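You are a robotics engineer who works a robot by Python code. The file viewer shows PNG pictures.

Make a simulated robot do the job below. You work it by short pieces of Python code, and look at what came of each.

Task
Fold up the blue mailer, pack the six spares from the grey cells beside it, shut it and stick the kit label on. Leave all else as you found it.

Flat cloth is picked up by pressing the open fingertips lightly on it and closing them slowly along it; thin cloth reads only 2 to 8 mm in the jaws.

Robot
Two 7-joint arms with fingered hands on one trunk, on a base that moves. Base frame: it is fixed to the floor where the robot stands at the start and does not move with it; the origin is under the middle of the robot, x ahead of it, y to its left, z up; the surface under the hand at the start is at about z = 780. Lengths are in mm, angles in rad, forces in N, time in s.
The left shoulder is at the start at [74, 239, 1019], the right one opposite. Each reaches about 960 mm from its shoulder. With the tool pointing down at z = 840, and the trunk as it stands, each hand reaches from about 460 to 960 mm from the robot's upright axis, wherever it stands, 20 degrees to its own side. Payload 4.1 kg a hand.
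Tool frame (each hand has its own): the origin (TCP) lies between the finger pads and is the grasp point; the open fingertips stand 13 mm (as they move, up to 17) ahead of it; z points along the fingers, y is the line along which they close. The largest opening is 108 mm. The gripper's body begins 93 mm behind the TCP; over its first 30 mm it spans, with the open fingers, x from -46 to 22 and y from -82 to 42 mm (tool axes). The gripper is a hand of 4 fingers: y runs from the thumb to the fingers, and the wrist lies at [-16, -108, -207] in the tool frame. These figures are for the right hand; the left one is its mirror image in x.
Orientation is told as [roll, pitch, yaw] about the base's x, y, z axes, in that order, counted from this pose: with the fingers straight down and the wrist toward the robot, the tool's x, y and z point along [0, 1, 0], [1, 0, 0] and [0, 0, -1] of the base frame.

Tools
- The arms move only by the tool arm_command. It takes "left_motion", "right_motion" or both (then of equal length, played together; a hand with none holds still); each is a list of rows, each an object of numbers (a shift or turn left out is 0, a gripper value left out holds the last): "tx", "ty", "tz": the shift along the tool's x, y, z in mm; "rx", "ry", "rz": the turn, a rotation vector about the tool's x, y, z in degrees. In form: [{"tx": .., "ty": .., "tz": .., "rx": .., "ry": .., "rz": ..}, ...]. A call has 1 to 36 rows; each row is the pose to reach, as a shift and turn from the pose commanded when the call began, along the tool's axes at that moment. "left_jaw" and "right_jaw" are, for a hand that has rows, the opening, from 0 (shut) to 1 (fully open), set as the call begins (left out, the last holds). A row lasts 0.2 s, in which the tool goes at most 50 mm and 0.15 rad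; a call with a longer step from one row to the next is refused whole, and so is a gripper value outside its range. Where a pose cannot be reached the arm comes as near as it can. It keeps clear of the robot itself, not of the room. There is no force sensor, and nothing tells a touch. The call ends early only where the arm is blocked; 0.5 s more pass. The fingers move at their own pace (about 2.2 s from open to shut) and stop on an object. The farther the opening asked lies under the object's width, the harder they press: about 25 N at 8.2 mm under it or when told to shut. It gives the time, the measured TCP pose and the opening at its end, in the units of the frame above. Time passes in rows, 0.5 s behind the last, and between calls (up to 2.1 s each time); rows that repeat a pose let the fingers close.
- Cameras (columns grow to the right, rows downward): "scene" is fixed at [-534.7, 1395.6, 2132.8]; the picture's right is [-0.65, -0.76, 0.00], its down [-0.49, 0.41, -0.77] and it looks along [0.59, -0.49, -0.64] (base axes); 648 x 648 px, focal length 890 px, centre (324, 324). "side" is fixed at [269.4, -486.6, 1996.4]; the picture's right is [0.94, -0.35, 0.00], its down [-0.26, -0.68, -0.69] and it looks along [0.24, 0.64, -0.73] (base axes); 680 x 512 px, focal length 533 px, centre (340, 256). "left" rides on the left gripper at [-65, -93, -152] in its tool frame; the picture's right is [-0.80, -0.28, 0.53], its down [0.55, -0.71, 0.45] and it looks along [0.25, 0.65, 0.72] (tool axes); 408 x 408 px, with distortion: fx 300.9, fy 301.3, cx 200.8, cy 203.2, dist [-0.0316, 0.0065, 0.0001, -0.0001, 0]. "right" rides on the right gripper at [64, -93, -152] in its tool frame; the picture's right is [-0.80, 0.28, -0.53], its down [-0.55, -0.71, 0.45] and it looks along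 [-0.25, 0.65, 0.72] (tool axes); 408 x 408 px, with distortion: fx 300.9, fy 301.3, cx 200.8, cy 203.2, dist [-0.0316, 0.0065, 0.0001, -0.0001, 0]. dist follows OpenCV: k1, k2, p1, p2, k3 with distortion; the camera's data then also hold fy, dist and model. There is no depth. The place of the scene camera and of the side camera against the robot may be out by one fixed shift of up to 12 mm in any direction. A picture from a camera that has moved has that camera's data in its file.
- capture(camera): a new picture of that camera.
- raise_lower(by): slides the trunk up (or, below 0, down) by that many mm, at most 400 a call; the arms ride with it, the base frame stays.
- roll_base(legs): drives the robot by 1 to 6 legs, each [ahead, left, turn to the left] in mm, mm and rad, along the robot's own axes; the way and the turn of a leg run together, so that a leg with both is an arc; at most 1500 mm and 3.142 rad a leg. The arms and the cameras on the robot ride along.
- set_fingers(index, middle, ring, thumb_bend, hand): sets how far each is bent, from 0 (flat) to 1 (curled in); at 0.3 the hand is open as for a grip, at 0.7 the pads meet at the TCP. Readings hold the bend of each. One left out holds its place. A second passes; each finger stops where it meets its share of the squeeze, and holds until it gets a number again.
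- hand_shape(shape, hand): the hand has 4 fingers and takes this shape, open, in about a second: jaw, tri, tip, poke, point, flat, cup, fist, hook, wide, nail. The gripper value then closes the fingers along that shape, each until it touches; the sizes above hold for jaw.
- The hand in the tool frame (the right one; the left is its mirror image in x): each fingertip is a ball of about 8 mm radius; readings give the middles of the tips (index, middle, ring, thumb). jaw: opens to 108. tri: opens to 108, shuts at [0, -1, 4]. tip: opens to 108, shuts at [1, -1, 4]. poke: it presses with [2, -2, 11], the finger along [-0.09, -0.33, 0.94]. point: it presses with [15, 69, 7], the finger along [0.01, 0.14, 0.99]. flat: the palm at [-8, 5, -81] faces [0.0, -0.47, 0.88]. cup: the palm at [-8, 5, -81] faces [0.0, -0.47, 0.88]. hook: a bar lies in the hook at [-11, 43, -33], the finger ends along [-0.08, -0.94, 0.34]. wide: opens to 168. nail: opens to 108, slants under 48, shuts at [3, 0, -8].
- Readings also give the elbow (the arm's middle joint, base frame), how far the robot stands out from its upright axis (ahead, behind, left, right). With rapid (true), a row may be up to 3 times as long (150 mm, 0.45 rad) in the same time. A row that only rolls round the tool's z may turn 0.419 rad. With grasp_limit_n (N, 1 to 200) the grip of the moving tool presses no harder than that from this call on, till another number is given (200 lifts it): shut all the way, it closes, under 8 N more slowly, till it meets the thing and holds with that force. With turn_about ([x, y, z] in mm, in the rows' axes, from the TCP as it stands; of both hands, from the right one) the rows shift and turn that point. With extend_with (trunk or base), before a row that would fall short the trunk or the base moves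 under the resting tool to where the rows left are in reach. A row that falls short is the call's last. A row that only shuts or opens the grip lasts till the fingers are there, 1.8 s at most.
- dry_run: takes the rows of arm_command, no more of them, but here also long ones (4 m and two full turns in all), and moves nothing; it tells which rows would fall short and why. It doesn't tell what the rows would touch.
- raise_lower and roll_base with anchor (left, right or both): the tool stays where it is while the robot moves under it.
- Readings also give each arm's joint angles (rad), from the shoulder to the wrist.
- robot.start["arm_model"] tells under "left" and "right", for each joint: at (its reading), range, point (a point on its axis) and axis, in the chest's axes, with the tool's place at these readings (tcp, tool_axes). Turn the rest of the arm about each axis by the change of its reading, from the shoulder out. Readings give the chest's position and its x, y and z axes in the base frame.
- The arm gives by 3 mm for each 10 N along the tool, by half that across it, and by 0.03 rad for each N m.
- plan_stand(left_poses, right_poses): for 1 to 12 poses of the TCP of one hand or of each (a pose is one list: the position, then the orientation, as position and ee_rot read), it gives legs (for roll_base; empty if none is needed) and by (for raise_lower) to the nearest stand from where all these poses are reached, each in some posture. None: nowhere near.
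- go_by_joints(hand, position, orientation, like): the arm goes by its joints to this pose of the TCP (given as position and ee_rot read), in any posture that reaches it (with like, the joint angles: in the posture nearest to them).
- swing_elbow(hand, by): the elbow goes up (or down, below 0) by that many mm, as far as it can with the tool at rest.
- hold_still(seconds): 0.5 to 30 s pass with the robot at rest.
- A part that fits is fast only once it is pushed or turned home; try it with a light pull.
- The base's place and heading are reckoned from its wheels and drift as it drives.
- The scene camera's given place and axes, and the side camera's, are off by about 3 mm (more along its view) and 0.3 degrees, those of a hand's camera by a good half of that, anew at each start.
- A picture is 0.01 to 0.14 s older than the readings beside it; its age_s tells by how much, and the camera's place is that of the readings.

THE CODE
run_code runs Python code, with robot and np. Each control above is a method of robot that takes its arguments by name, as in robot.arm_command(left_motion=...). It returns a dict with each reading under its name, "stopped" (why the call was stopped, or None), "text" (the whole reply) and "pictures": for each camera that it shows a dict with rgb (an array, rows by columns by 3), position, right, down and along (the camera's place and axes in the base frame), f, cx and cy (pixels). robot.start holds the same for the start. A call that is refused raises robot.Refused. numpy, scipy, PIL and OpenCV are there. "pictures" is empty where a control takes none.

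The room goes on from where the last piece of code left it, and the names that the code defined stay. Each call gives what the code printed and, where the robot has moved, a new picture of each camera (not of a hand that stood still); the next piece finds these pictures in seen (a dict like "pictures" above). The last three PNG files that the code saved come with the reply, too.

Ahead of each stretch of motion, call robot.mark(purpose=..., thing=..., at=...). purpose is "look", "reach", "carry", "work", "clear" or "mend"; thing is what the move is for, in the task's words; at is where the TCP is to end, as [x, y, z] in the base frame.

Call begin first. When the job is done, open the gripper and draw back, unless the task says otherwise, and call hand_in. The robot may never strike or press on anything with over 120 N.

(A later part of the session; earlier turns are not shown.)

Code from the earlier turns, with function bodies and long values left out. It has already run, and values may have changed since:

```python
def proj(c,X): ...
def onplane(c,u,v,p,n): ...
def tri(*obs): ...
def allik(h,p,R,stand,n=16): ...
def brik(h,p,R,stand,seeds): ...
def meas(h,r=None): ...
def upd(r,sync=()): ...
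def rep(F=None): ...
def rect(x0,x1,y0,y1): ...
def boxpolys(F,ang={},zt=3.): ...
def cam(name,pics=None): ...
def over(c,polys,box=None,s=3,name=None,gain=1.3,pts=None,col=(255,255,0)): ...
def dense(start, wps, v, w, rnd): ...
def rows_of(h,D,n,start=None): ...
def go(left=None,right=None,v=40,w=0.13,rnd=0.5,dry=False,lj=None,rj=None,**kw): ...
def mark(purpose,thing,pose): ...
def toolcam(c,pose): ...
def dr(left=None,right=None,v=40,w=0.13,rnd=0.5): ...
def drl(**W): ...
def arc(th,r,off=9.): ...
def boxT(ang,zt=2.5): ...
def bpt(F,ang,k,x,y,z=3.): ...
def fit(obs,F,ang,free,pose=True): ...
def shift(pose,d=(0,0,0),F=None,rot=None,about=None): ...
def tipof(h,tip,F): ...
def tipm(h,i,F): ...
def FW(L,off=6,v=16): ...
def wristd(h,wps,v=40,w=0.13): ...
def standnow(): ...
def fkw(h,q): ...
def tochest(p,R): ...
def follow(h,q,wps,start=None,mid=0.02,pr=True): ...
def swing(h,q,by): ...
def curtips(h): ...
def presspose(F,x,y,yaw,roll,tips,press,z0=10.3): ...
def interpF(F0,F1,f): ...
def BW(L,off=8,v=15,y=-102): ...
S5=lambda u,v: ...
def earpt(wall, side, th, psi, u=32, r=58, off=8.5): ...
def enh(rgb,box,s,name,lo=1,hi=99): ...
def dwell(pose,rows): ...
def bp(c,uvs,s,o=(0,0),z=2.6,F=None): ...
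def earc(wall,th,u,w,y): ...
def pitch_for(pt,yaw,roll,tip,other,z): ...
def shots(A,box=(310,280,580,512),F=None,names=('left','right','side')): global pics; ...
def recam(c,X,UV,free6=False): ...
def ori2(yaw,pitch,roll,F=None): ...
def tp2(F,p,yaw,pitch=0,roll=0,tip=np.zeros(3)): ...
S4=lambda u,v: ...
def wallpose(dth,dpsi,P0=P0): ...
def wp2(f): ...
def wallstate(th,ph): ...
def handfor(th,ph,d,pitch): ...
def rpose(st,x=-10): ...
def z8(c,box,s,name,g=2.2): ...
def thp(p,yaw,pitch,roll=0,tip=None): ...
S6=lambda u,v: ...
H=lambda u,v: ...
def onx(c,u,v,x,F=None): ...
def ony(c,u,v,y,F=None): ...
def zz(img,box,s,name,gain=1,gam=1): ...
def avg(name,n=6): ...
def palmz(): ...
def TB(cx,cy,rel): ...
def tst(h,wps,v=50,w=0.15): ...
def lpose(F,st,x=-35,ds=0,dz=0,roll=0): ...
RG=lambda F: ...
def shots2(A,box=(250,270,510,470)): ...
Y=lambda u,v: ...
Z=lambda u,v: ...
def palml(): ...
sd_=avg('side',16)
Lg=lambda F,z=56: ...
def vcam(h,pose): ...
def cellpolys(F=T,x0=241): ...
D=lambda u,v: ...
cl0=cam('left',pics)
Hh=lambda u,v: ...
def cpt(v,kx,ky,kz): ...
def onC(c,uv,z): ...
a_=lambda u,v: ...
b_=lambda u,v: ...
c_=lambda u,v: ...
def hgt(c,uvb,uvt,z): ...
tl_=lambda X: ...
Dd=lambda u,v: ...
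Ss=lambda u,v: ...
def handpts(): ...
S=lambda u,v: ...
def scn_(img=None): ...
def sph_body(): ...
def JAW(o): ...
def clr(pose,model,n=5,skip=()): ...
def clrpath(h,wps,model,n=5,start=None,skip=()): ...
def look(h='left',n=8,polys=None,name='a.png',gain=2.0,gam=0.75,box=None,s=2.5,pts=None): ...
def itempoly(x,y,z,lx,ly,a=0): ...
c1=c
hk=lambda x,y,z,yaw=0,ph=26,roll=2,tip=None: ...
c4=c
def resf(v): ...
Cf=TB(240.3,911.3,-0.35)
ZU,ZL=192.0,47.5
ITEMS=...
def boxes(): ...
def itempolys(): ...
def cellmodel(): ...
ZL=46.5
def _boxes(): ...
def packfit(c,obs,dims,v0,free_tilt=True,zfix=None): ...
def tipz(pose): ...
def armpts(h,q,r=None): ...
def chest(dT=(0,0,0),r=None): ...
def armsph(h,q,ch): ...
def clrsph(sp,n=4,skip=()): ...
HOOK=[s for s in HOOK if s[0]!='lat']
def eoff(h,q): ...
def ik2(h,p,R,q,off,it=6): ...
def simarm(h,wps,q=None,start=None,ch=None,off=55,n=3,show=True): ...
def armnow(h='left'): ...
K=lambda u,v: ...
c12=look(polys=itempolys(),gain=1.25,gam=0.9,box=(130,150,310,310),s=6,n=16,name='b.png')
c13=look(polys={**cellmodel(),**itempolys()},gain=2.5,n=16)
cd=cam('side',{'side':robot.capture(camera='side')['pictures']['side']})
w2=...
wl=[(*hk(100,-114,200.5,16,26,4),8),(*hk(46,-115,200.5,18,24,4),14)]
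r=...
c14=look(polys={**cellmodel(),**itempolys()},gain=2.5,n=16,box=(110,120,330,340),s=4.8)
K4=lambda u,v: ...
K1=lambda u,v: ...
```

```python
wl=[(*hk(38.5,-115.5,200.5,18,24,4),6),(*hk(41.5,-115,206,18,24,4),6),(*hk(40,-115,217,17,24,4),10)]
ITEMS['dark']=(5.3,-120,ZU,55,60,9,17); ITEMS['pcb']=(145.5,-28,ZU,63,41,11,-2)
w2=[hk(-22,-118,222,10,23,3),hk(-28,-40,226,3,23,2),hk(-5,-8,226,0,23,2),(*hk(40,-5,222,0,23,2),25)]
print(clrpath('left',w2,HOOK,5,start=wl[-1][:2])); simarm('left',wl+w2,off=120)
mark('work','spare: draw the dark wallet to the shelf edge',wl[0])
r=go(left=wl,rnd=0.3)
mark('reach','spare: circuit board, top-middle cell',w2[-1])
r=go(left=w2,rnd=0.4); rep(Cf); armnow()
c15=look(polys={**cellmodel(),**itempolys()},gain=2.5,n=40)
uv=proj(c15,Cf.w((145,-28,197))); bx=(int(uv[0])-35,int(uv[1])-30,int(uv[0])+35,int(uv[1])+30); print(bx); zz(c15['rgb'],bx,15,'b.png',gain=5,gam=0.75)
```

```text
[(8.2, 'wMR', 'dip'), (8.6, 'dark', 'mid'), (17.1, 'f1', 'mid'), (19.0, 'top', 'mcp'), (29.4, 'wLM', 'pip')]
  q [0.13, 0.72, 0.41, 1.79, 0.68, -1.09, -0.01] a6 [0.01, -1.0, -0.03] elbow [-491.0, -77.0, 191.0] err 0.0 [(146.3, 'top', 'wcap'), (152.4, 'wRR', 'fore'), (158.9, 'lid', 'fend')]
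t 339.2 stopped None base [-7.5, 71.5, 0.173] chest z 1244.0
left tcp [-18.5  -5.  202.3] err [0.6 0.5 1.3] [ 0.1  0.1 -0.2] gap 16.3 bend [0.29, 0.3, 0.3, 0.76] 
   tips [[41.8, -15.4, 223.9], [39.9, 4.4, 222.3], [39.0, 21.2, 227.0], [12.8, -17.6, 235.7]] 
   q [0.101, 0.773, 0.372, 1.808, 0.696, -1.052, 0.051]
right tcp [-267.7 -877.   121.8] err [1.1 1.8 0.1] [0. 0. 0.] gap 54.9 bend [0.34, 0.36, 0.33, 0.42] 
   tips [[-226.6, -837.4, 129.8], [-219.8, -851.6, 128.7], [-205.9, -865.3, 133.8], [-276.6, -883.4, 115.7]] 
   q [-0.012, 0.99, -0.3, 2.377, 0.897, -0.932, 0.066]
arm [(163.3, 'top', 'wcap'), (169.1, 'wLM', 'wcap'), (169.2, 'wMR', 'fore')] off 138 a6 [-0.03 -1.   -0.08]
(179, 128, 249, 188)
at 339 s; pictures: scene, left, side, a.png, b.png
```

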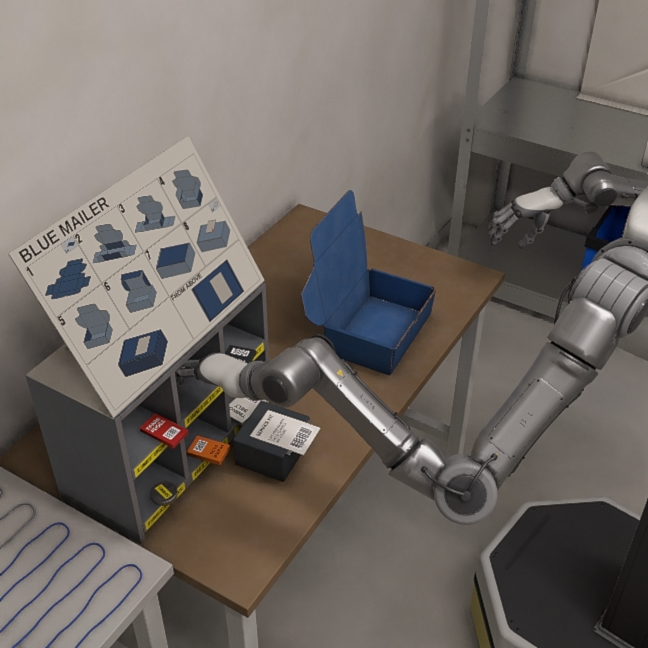

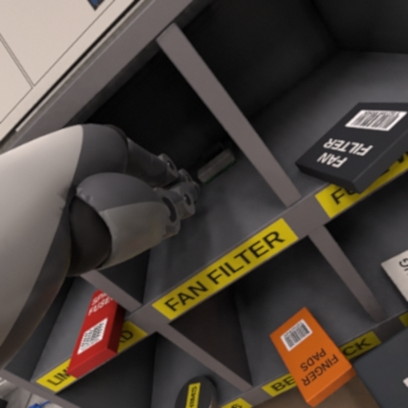

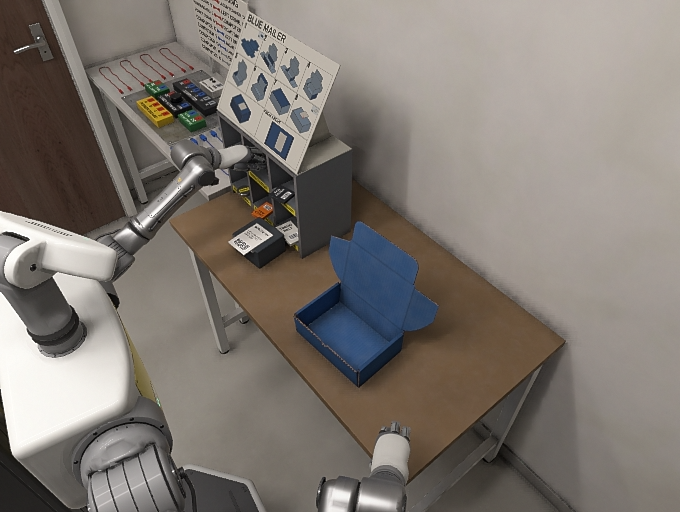

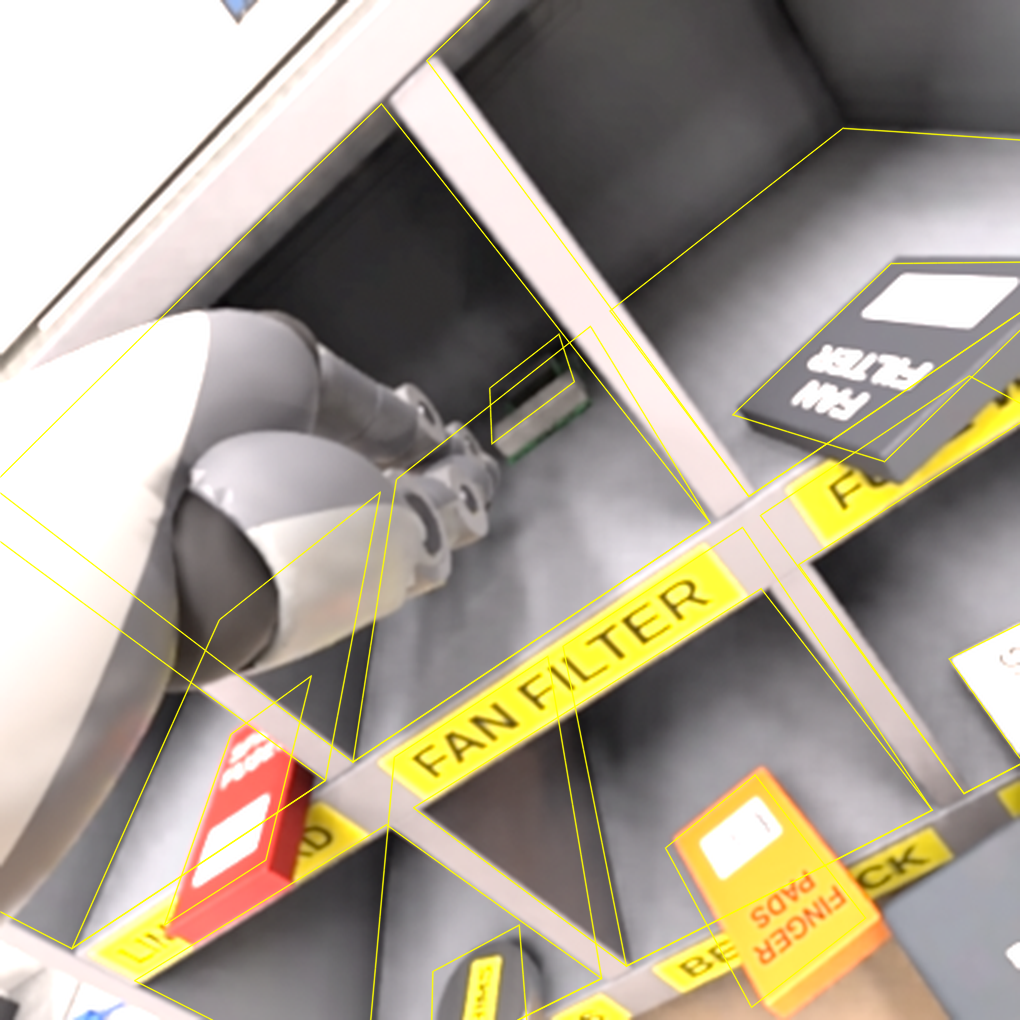

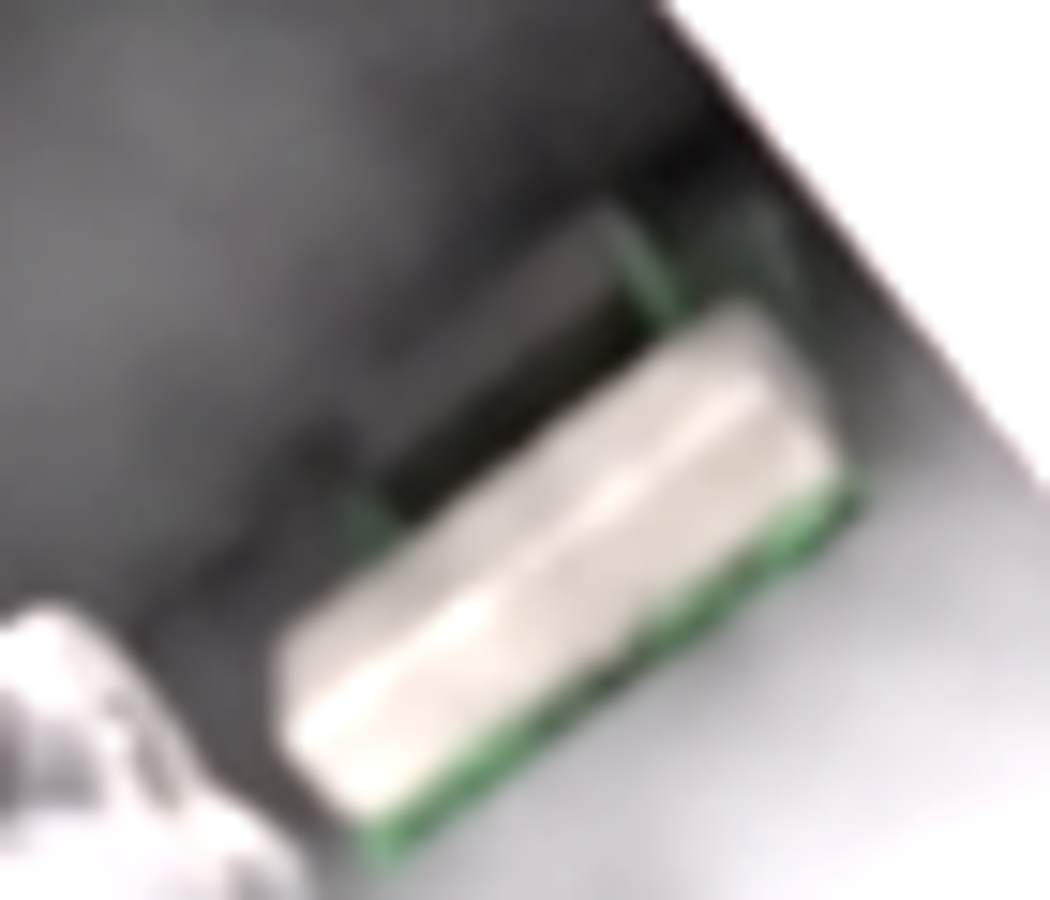

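```python
K15=lambda u,v:np.array((179+u/15,128+v/15))
for nm,p15,p1 in [('board NL',(378,868),(385,672)),('board NR',(872,500),(852,325)),('conn NLt',(290,740),(290,560)),('conn NRt',(780,385),(775,205)),('conn FLt',(278,645),(228,548)),('conn FRt',(742,295),(665,215)),('blk NL',(385,478),(245,490)),('blk NR',(620,285),(490,298)),('blk FR',(603,203),(400,310)),('blk FL',(350,410),(190,475))]:
    X,e=tri((c15,*K15(*p15)),(c1,*K1(*p1))); print(nm,Cf.l(X).round(1),e)
print(onC(c15,K15(378,868),ZU),onC(c15,K15(872,500),ZU),onC(c15,K15(762,200),ZU+1.6),onC(c15,K15(742,295),ZU+11),onC(c15,K15(780,385),ZU+11))
for z in (9,11,13): print(z,[onC(c15,K15(*p),ZU+z)[:2] for p in [(385,478),(620,285),(603,203)]])
print('fan',[onC(c15,Hh(*p),ZU+9) for p in [(738,415),(888,463),(897,257)]],'red',[onC(c15,Hh(*p),ZU+8.5) for p in [(168,932),(274,868)]],'orange',[onC(c15,Hh(*p),ZL+13) for p in [(673,838),(762,767),(880,905),(766,997)]],'ref',onC(c15,Hh(714,526),ZU),onC(c15,Hh(356,765),ZU),onC(c15,Hh(935,812),ZL))
```

```text
board NL [113.4  -6.6 192.1] [array([-0.6, -0.5]), array([0.8, 0.6])]
board NR [113.5 -47.6 191.8] [array([-0.6, -0.6]), array([0.8, 0.6])]
conn NLt [118.1  -6.8 201.6] [array([-0.8, -0.6]), array([0.9, 0.7])]
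conn NRt [114.  -47.6 201.9] [array([-0.7, -0.6]), array([0.9, 0.7])]
conn FLt [131.8  -7.5 202.5] [array([-0.6, -0.5]), array([0.7, 0.5])]
conn FRt [130.  -47.8 202.8] [array([-0.7, -0.6]), array([0.9, 0.7])]
blk NL [151.9 -17.3 201.1] [array([-0.8, -0.6]), array([0.9, 0.7])]
blk NR [147.  -40.2 202.8] [array([-0.5, -0.4]), array([0.6, 0.5])]
blk FR [166.2 -40.9 202.7] [array([-0.7, -0.6]), array([0.8, 0.6])]
blk FL [161.5 -17.1 203.4] [array([-0.5, -0.4]), array([0.6, 0.4])]
[111.5  -7.2 192. ] [110.8 -48.1 192. ] [168.  -50.4 193.6] [126.5 -48.4 203. ] [108.4 -48.3 203. ]
9 [array([148.7, -18.1]), array([150.4, -40. ]), array([168.5, -40.9])]
11 [array([142.7, -19.2]), array([144.2, -40.6]), array([162. , -41.6])]
13 [array([136.6, -20.3]), array([138.1, -41.3]), array([155.5, -42.2])]
fan [array([ 20.7, -84.3, 201. ]), array([-30.9, -99.6, 201. ]), array([  41.1, -143. ,  201. ])] red [array([-31.8, 120.4, 200.5]), array([-32.9,  77.2, 200.5])] orange [array([28.8, 24.4, 59.5]), array([ 37.3, -19.1,  59.5]), array([-27.3, -34.5,  59.5]), array([-37.1,   9.7,  59.5])] ref [ -2.4 -63.  192. ] [ -2.4  60.6 192. ] [ -1.2 -63.   46.5]
at 339 s; pictures: none, as the robot has not moved
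```

```python
ITEMS['pcb']=(142,-27.5,ZU,58,41,10.5,-1); ITEMS['red']=(6,100,ZU,74,43,8.5,-1); ITEMS['dark']=(5.5,-121,ZU,55,61,9,17.5); ITEMS['orange']=(0,-3,ZL,66,45,13,12)
w2=[(*hk(100,-24,216,-4,29,1),30),(*hk(170,-28,214.5,-4,34,1),22),(*hk(179,-28,211,-4,33.5,1),8),(*hk(179,-28,201.5,-4,31,1),6)]
wl=[(*hk(172,-28,201,-4,30,1),7),(*hk(150,-28,201,-4,27,2),14),(*hk(70,-28,201,-4,24,2),22),(*hk(54,-28,201,-4,24,2),10)]
print(clrpath('left',w2,HOOK,5),clrpath('left',wl,HOOK,4,start=w2[-1][:2],skip=('pcb',)),wristd('left',w2)[-1]); simarm('left',w2,off=90); simarm('left',w2,off=140)
mark('reach','spare: circuit board, top-middle cell',w2[-1])
r=go(left=w2,rnd=0.35); rep(Cf); armnow()
c=look(polys={**cellmodel(),**itempolys()},gain=2.5,n=16)
```

```text
[(-0.3, 'pcb', 'tht'), (1.0, 'back', 'idx'), (1.0, 'f1', 'mid'), (5.8, 'top', 'ring'), (12.0, 'wMR', 'thm')] [(0.6, 'f1', 'mid'), (1.1, 'back', 'idx'), (2.9, 'top', 'ring'), (11.0, 'wMR', 'thm')] 643
  q [0.41, 0.77, 0.15, 1.3, 0.82, -0.68, -0.17] a6 [-0.0, -0.99, 0.14] elbow [-397.0, -93.0, 234.0] err 0.0 [(36.7, 'top', 'fore'), (38.3, 'wMR', 'fore'), (47.7, 'wLM', 'wcap')]
  q [0.38, 0.97, -0.18, 1.3, 0.85, -0.46, 0.13] a6 [-0.12, -0.98, -0.14] elbow [-413.0, -44.0, 279.0] err 0.0 [(35.5, 'top', 'wcap'), (46.6, 'wMR', 'fore'), (47.0, 'wLM', 'wcap')]
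t 341.9 stopped None base [-7.5, 71.5, 0.173] chest z 1241.9
left tcp [124.5 -25.4 174.6] err [ 1.1 -0.6  2.1] [-0.1 -0.2 -0.2] gap 15.3 bend [0.3, 0.31, 0.3, 0.76] 
   tips [[178.5, -39.2, 203.3], [179.9, -19.6, 202.3], [179.5, -2.3, 207.2], [149.0, -39.0, 210.6]] 
   q [0.417, 0.74, 0.204, 1.318, 0.801, -0.721, -0.204]
right tcp [-268.1 -877.3  121.8] err [0.7 1.6 0.1] [0. 0. 0.] gap 54.9 bend [0.34, 0.36, 0.33, 0.42] 
   tips [[-227.0, -837.7, 129.8], [-220.2, -851.9, 128.7], [-206.3, -865.6, 133.8], [-277.0, -883.7, 115.7]] 
   q [-0.012, 0.99, -0.3, 2.377, 0.897, -0.932, 0.066]
arm [(38.0, 'top', 'fore'), (40.0, 'wMR', 'fore'), (49.9, 'wLM', 'wcap')] off 82 a6 [ 0.   -0.99  0.17]
at 342 s; pictures: scene, left, side, a.png
```

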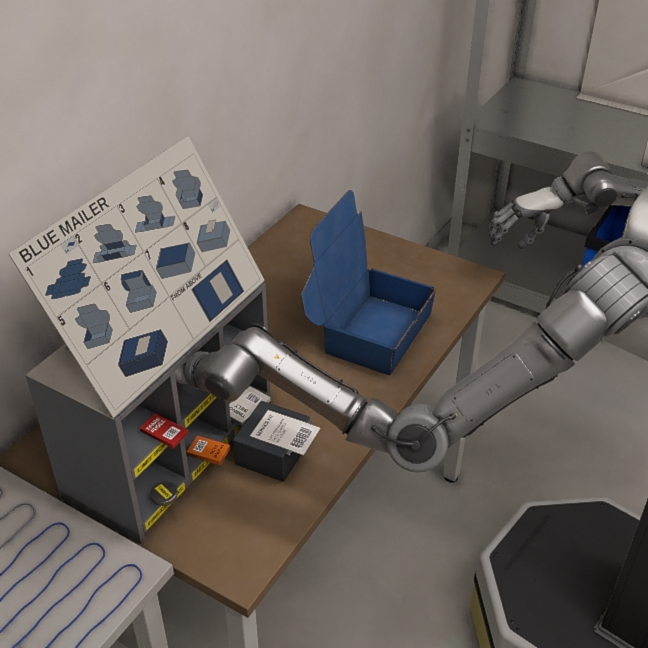

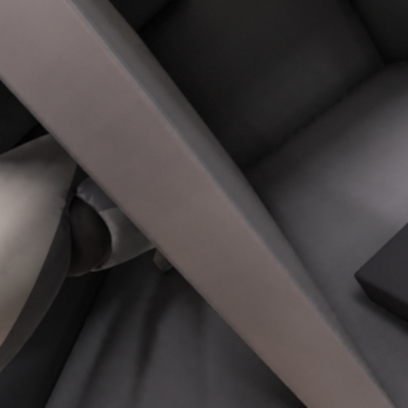

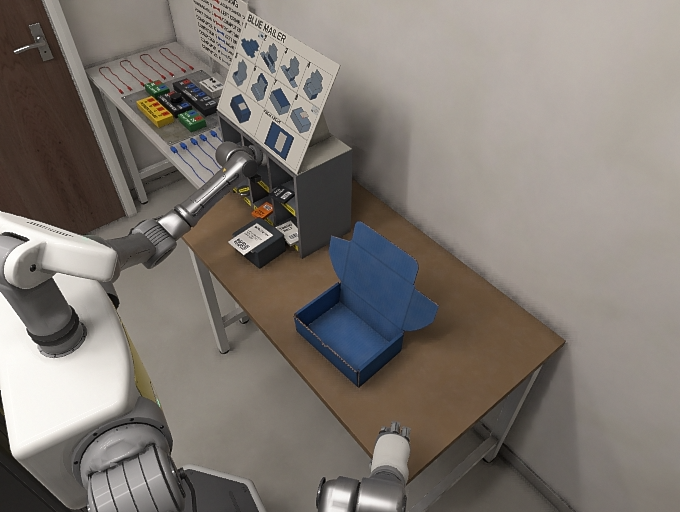

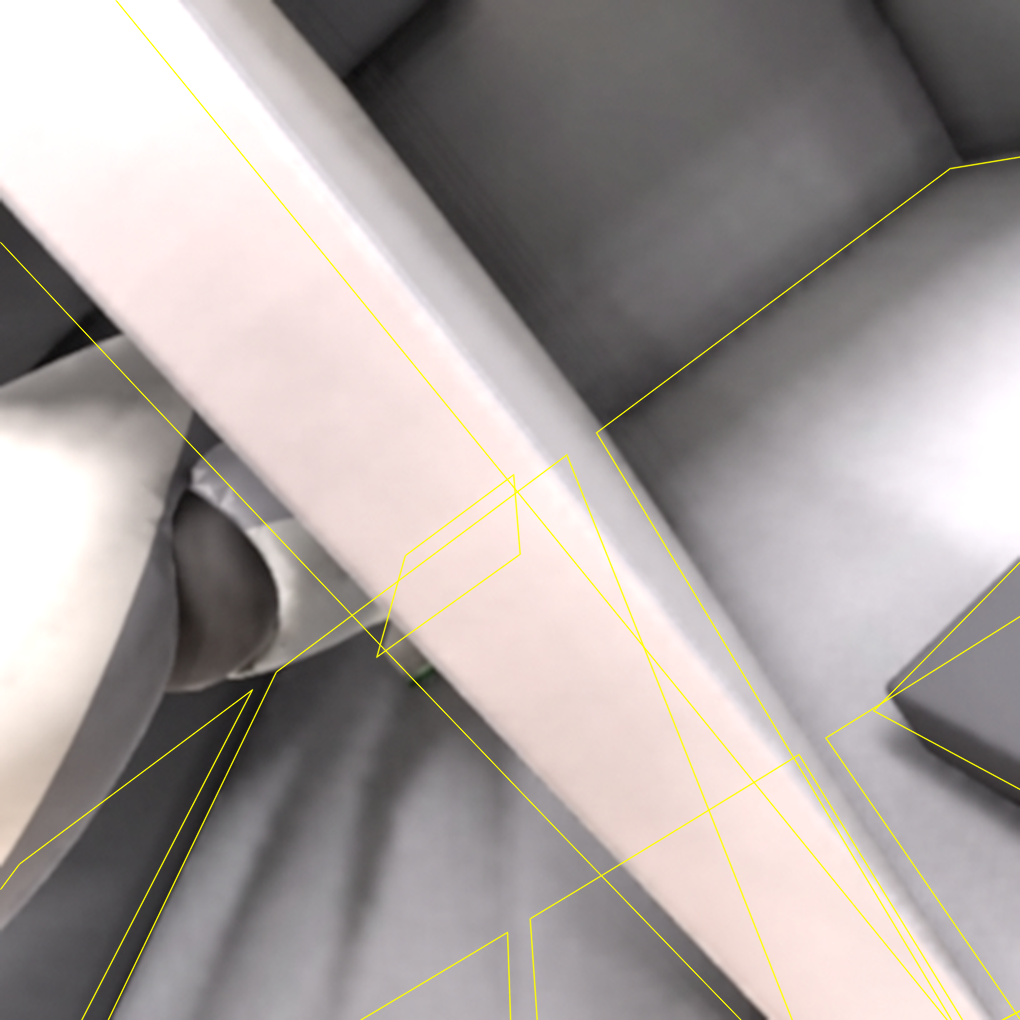

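```python
wl=[(*hk(174,-28,199.5,-4,29.5,1),6),(*hk(150,-28,199.5,-4,26,2),14),(*hk(72,-27,199.5,-4,23,2),22),(*hk(55,-27,199.5,-4,23,2),10)]
mark('work','spare: draw the circuit board to the shelf edge',wl[-1])
r=go(left=wl,rnd=0.35); rep(Cf)
ITEMS['pcb']=(25,-27,ZU,58,41,10.5,-1)
c16=look(polys=itempolys(),gain=2.0,n=16,box=(130,150,310,310),s=6)
over(scn_(avg('scene',8)),None,(135,340,285,480),7,'b.png',gain=1.6)
```

```text
t 344.1 stopped None base [-7.5, 71.5, 0.173] chest z 1244.2
left tcp [ -3.2 -24.7 179.8] err [ 0.8 -1.4  1.3] [ 0.4 -0.2  0.1] gap 16.2 bend [0.28, 0.3, 0.3, 0.76] 
   tips [[55.5, -38.8, 201.2], [56.2, -19.8, 200.8], [57.1, -1.6, 205.7], [26.6, -38.9, 213.0]] 
   q [0.119, 0.756, 0.323, 1.759, 0.728, -0.991, -0.017]
right tcp [-267.7 -877.1  121.7] err [1.1 1.7 0. ] [0. 0. 0.] gap 54.9 bend [0.34, 0.36, 0.33, 0.42] 
   tips [[-226.7, -837.5, 129.7], [-219.8, -851.7, 128.6], [-206.0, -865.4, 133.7], [-276.6, -883.5, 115.6]] 
   q [-0.012, 0.988, -0.302, 2.375, 0.895, -0.932, 0.065]
at 344 s; pictures: scene, left, side, a.png, b.png
```

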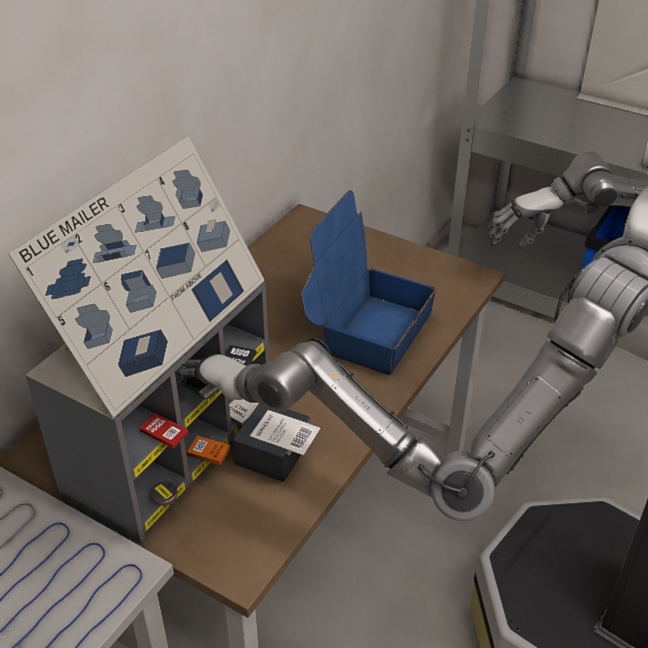

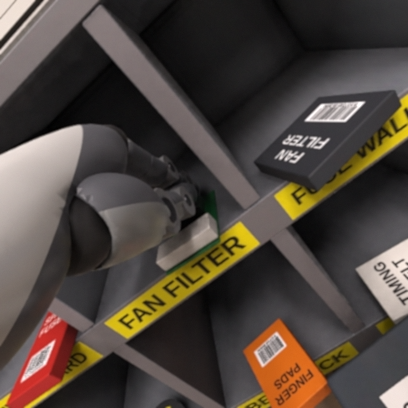

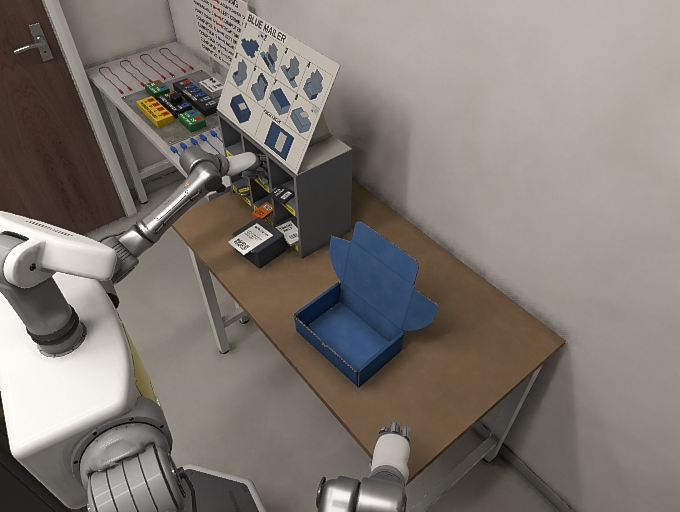

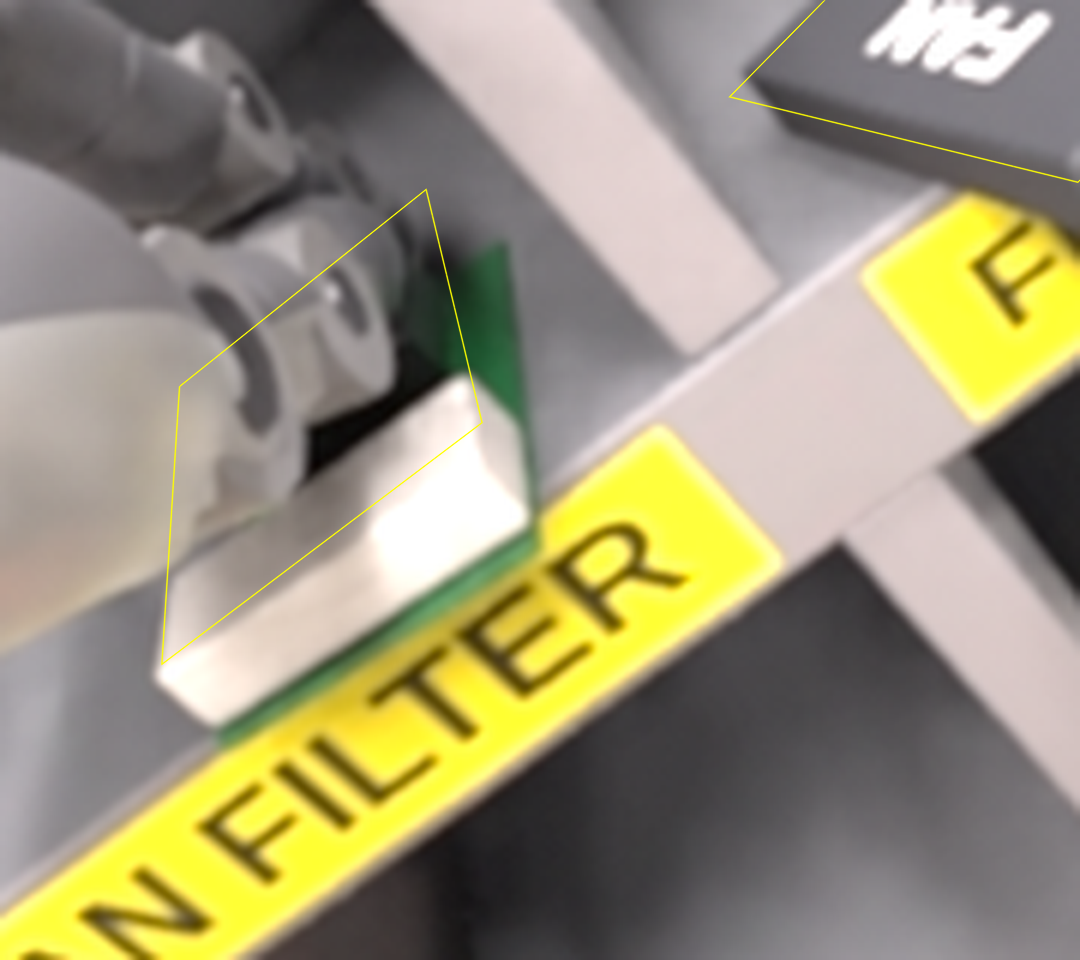

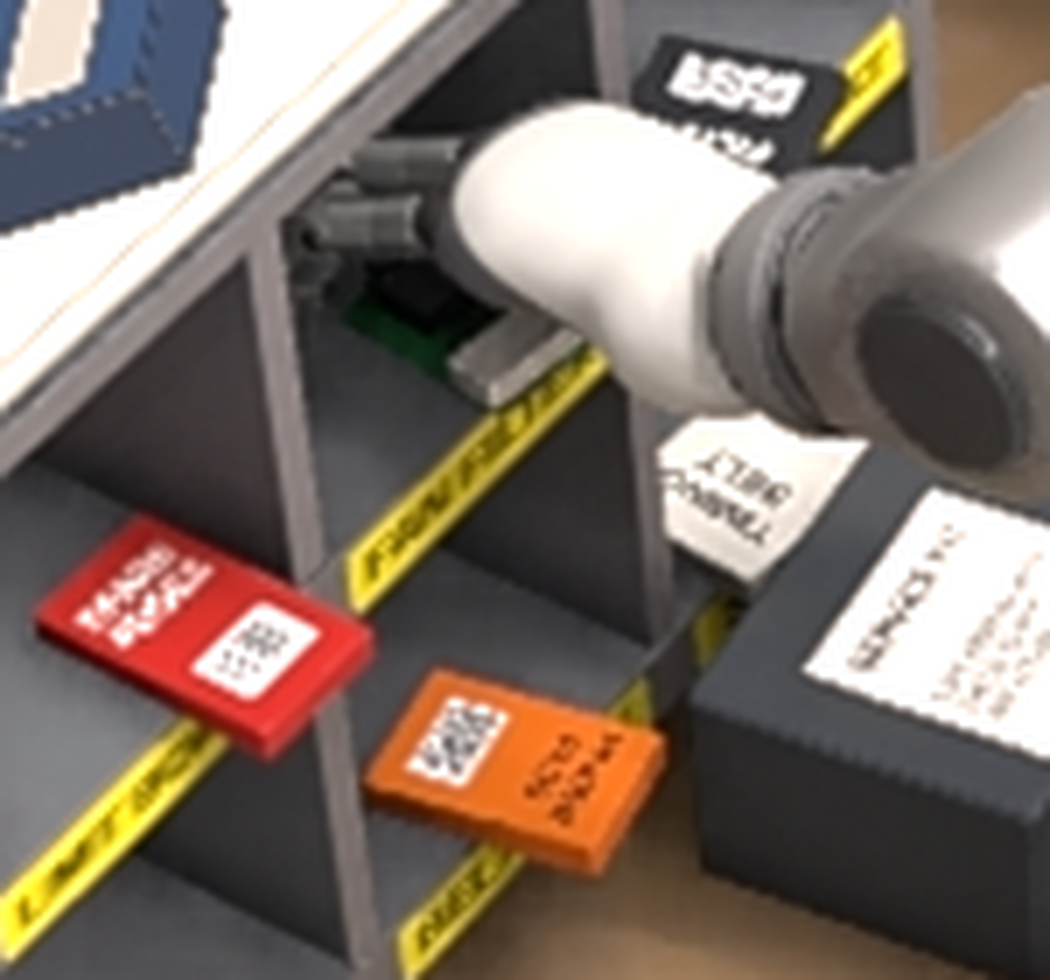

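```python
print([onC(c16,K(*p),ZU) for p in [(222,752),(540,548)]],onC(c16,K(505,240),ZU+1.6),'edge',onC(c16,K(580,465),ZU),onC(c16,K(100,830),ZU),'foot',onC(c16,K(690,358),ZU))
pj=lambda x,y,z,yaw,ph,roll=0: tp2(Cf,(x,y,z),yaw,ph,roll)
wl=[(*hk(41.5,-27,199.5,-4,23,2),5),(*hk(45,-27,206,-4,23,2),6),(*hk(44,-27,218,-4,23,2),10)]
ITEMS['pcb']=(8.5,-27,ZU,58,41,10.5,-4)
w2=[hk(5,-27,228,-2,32,1),hk(-22,-27,242,2,52,0),pj(-55,-31,199,6,70)]
print(clrpath('left',w2,HOOK,5,start=wl[-1][:2]),clr(w2[-1],JAW(1),4),dr(left=wl+w2),wristd('left',wl+w2)[-1])
for off in (100,160): simarm('left',wl+w2+[pj(-9,-27,198.5,6,70)],off=off)
print(clr(pj(-9,-27,198.5,6,70),JAW(0.32),5))
```

```text
[array([ -6.7,  -4.6, 192. ]), array([-11.5, -44.5, 192. ])] [ 46.6 -52.2 193.6] edge [ -3.8 -51.  192. ] [ -4.6  12.4 192. ] foot [ -0.1 -65.4 192. ]
[(8.3, 'pcb', 'mid'), (13.6, 'wMR', 'pip'), (17.8, 'f1', 'mid'), (18.0, 'top', 'mcp'), (44.1, 'dark', 'idx')] [(30.2, 'wMR', 'idx'), (46.0, 'pcb', 'idx'), (53.4, 'top', 'dip'), (56.1, 'disp', 'tht')] n=15 every row is in reach 517
  q [-0.02, 0.42, 0.48, 1.79, 1.34, -0.13, -0.9] a6 [-0.16, -0.65, 0.75] elbow [-559.0, -158.0, 121.0] err 0.0 [(70.7, 'label', 'wcap'), (87.1, 'disp', 'wcap'), (121.0, 'table', 'wcap')]
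  q [-0.04, 0.48, 0.36, 1.76, 0.98, 0.01, -0.5] a6 [-0.05, -0.89, 0.46] elbow [-565.0, -140.0, 129.0] err 0.0 [(80.0, 'label', 'wcap'), (93.6, 'disp', 'wcap'), (121.9, 'table', 'wcap')]
[(4.8, 'f1', 'tht'), (10.4, 'pcb', 'idx'), (18.2, 'wMR', 'dip'), (47.9, 'dark', 'idx'), (52.8, 'wLM', 'rng')]
at 344 s; pictures: scene, side
```

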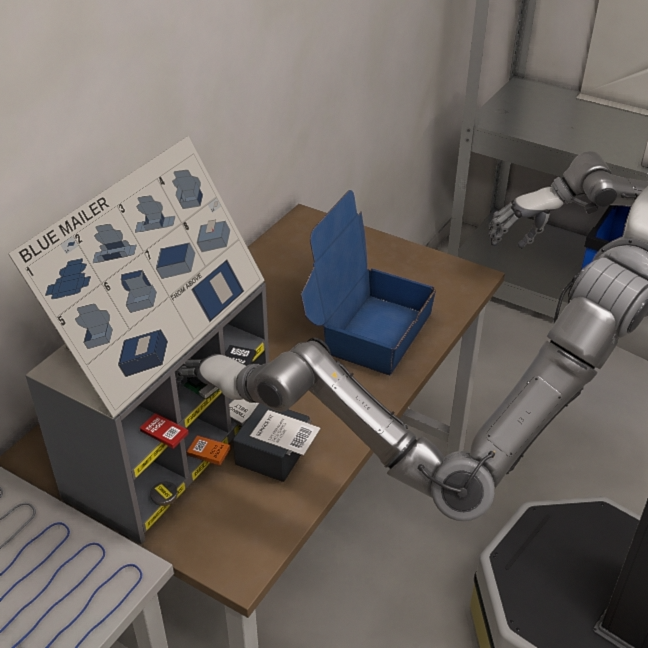

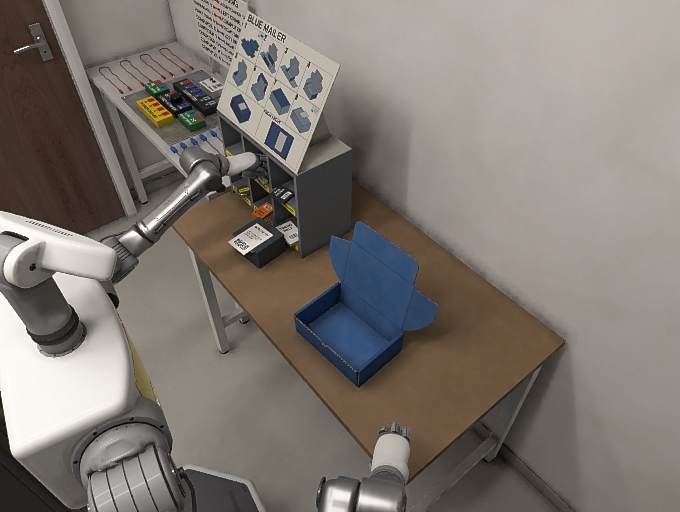

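```python
wl=[(*hk(42,-27,199.5,-4,23,2),5),(*hk(45.5,-27,206,-4,23,2),6),(*hk(44,-27,218,-4,23,2),10)]
ITEMS['pcb']=(8.5,-28,ZU,58,41,10.5,-7)
w2=[hk(5,-27,228,-4,32,1),hk(-20,-25,242,-6,52,0),pj(-50,-20,199,-8,70)]
print(clrpath('left',w2,HOOK,4,start=wl[-1][:2]),clr(w2[-1],JAW(1),3),clr(w2[-1],JAW(0),3)); simarm('left',wl+w2+[pj(-9,-27,198.5,-8,70)],off=130)
mark('work','spare: draw the circuit board to the shelf edge',wl[0])
r=go(left=wl,rnd=0.3)
mark('reach','spare: circuit board, pinch at its overhang',w2[-1])
r=go(left=w2,rnd=0.4,w=0.14)
r=upd(robot.hand_shape(shape='jaw',hand='left')); rep(Cf); armnow()
c17=look(polys={**cellmodel(),**itempolys()},gain=1.8,n=12)
over(scn_(avg('scene',8)),None,(135,340,335,500),5.5,'b.png',gain=1.6)
```

```text
[(8.0, 'pcb', 'mid'), (13.7, 'wMR', 'pip'), (17.8, 'f1', 'mid'), (18.0, 'top', 'mcp')] [(31.8, 'wMR', 'idx'), (45.6, 'pcb', 'mid'), (49.6, 'top', 'dip')] [(15.5, 'pcb', 'mid'), (33.8, 'f1', 'mid'), (47.1, 'wMR', 'idx')]
  q [-0.03, 0.59, 0.56, 1.61, 2.15, -0.44, -1.48] a6 [-0.3, -0.05, 0.95] elbow [-557.0, -100.0, 156.0] err 0.0 [(93.1, 'label', 'wcap'), (98.2, 'disp', 'wcap'), (123.2, 'table', 'wcap')]
t 348.9 stopped None base [-7.5, 71.5, 0.173] chest z 1243.1
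left tcp [-49.  -19.9 200.1] err [1.  0.1 1.1] [ 0.1  0.1 -0.2] gap 105.7 bend [0.31, 0.3, 0.3, 0.23] 
   tips [[-26.9, -32.1, 255.1], [-22.4, -13.9, 257.1], [-23.0, 4.8, 259.7], [-64.6, -10.9, 145.3]] 
   q [-0.077, 0.482, 0.684, 1.731, 1.96, -0.536, -1.316]
right tcp [-267.7 -877.1  121.7] err [1.1 1.7 0. ] [0. 0. 0.] gap 54.9 bend [0.34, 0.36, 0.33, 0.42] 
   tips [[-226.7, -837.5, 129.7], [-219.8, -851.7, 128.6], [-206.0, -865.4, 133.7], [-276.6, -883.5, 115.6]] 
   q [-0.01, 0.99, -0.302, 2.375, 0.897, -0.932, 0.065]
arm [(123.3, 'label', 'wcap'), (131.8, 'table', 'wcap'), (133.2, 'disp', 'wcap')] off 115 a6 [-0.32 -0.21  0.93]
at 349 s; pictures: scene, left, side, a.png, b.png
```

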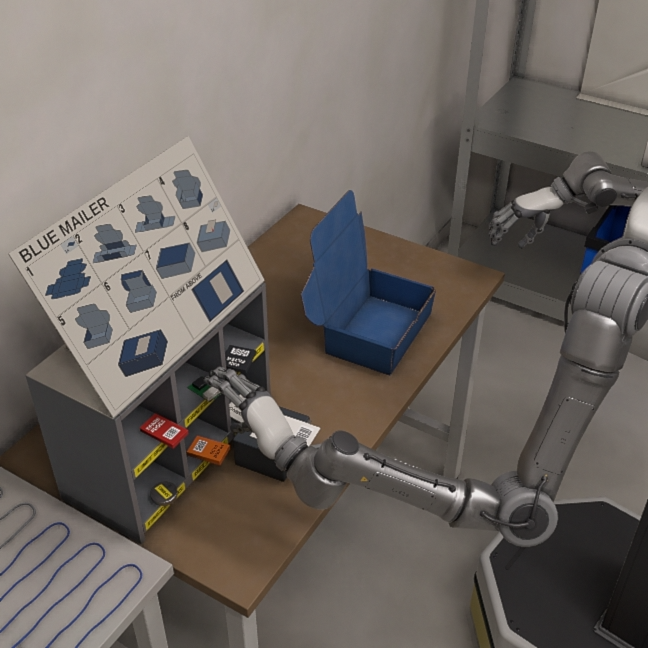

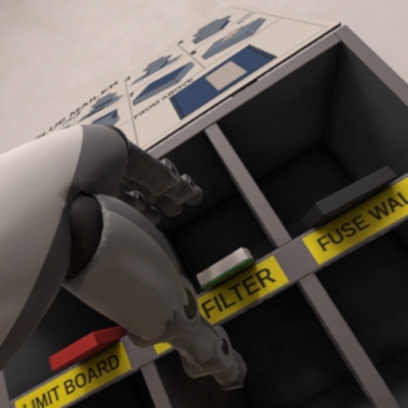

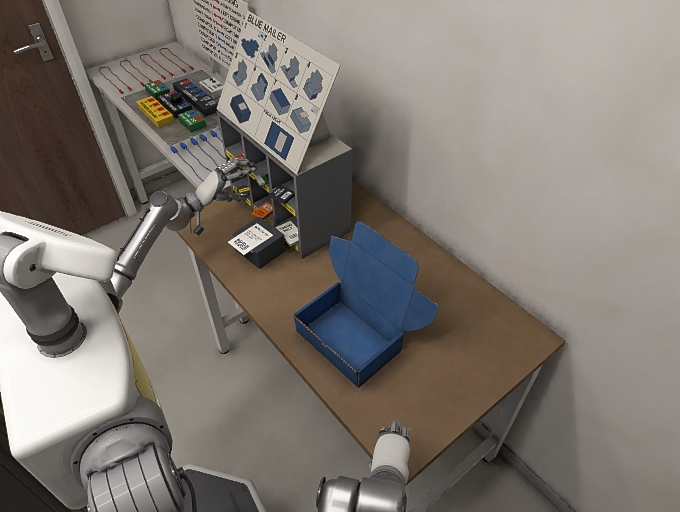

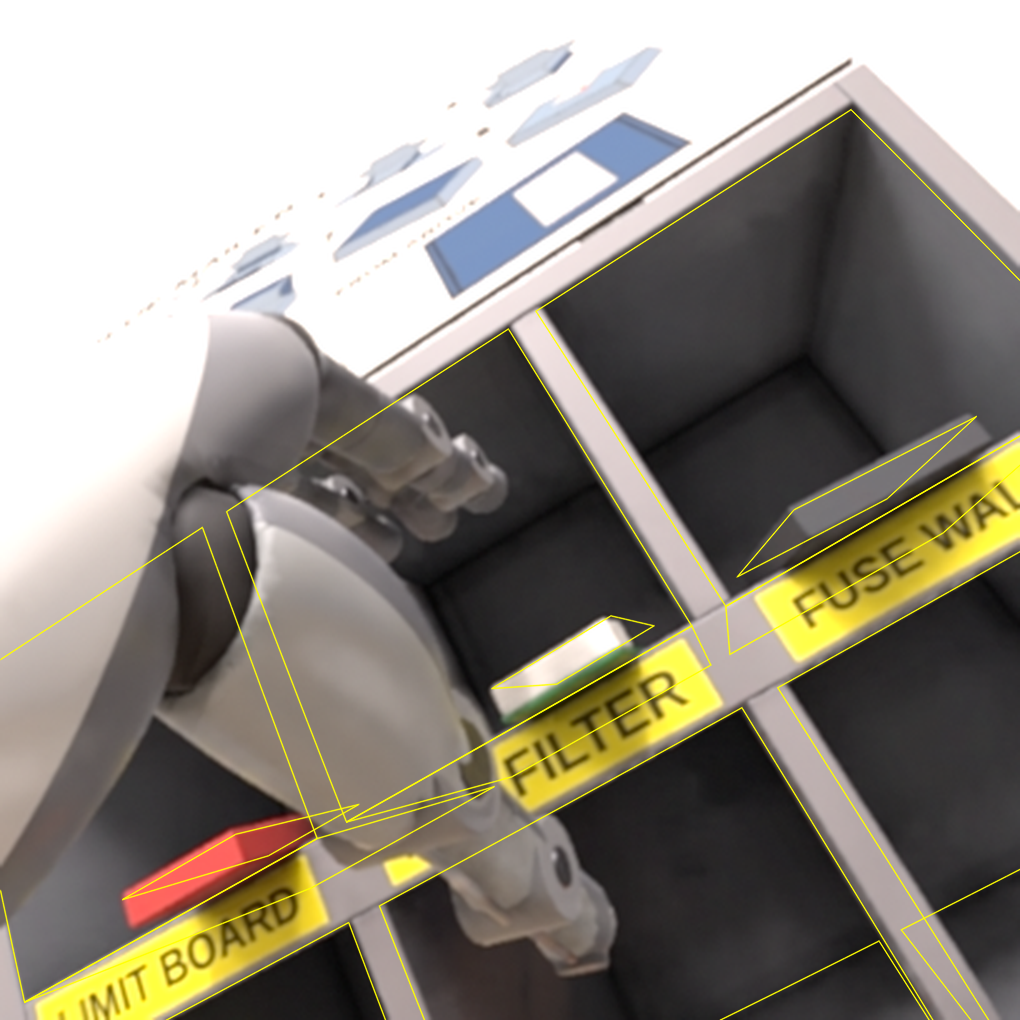

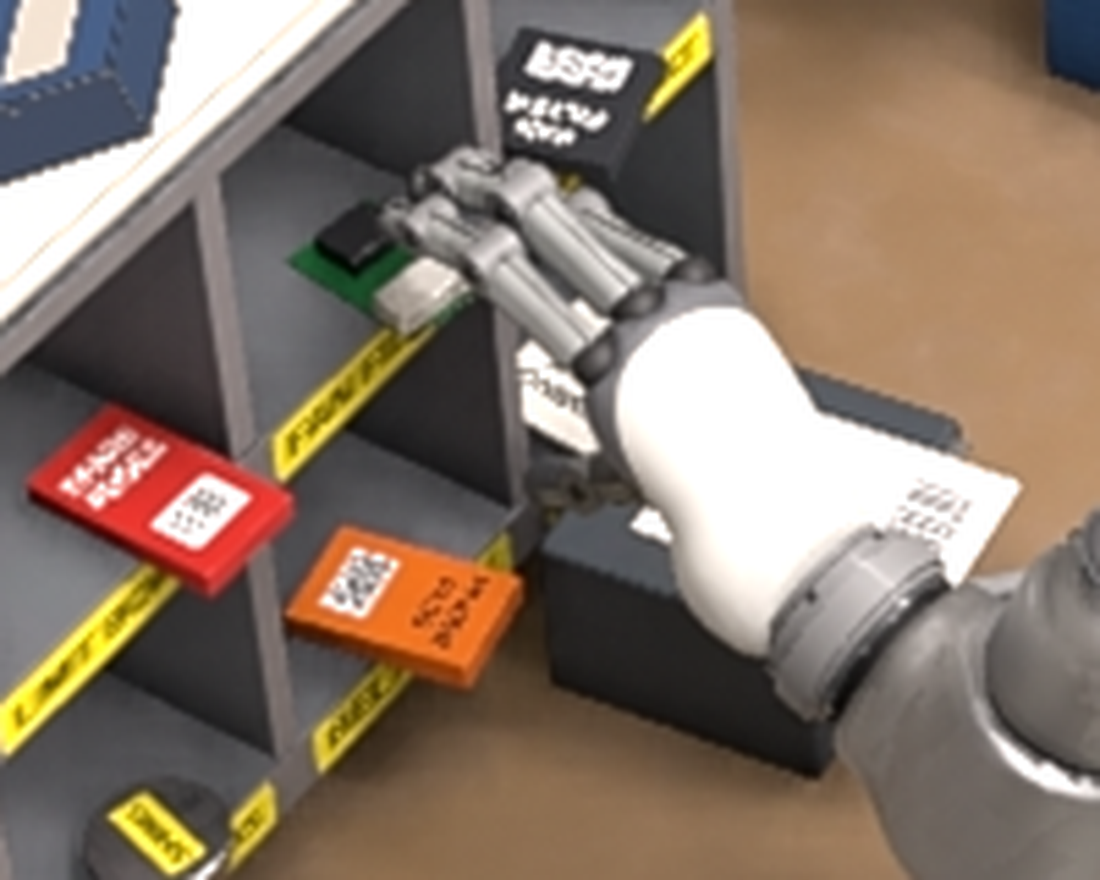

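```python
P=pj(-10,-26,197.5,-8,70)
mark('reach','spare: circuit board, pinch at its overhang',P)
r=go(left=[(*P,7)],lj=0.3,rnd=0.3); rep(Cf); print(r['left_fingertips'])
c=look(polys=itempolys(),gain=1.8,n=12,box=(130,170,300,340),s=6,pts=curtips('left'))
cd=cam('side',{'side':robot.capture(camera='side')['pictures']['side']}); cd['rgb']=avg('side',12)
over(cd,None,(225,150,295,210),14,'b.png',gain=1.8)
```

```text
t 351.0 stopped None base [-7.5, 71.5, 0.173] chest z 1243.1
left tcp [ -8.6 -26.1 197.2] err [ 1.4 -0.1 -0.3] [ 0.1  0.1 -0.2] gap 33.1 bend [0.6, 0.6, 0.58, 0.58] 
   tips [[1.6, -35.7, 216.5], [3.7, -17.8, 216.3], [4.1, 0.3, 220.5], [-14.1, -24.2, 175.8]] 
   q [0.019, 0.492, 0.654, 1.642, 1.927, -0.532, -1.339]
right tcp [-267.8 -877.1  121.8] err [1.  1.8 0.1] [0. 0. 0.] gap 54.9 bend [0.34, 0.36, 0.33, 0.42] 
   tips [[-226.8, -837.4, 129.8], [-219.9, -851.7, 128.7], [-206.1, -865.4, 133.8], [-276.7, -883.5, 115.7]] 
   q [-0.012, 0.99, -0.302, 2.375, 0.897, -0.932, 0.065]
[[-8.1, 22.1, 4.1], [10.0, 21.7, 3.7], [27.9, 24.9, 0.2], [1.0, -22.1, 2.0]]
at 351 s; pictures: scene, left, side, a.png, b.png
```

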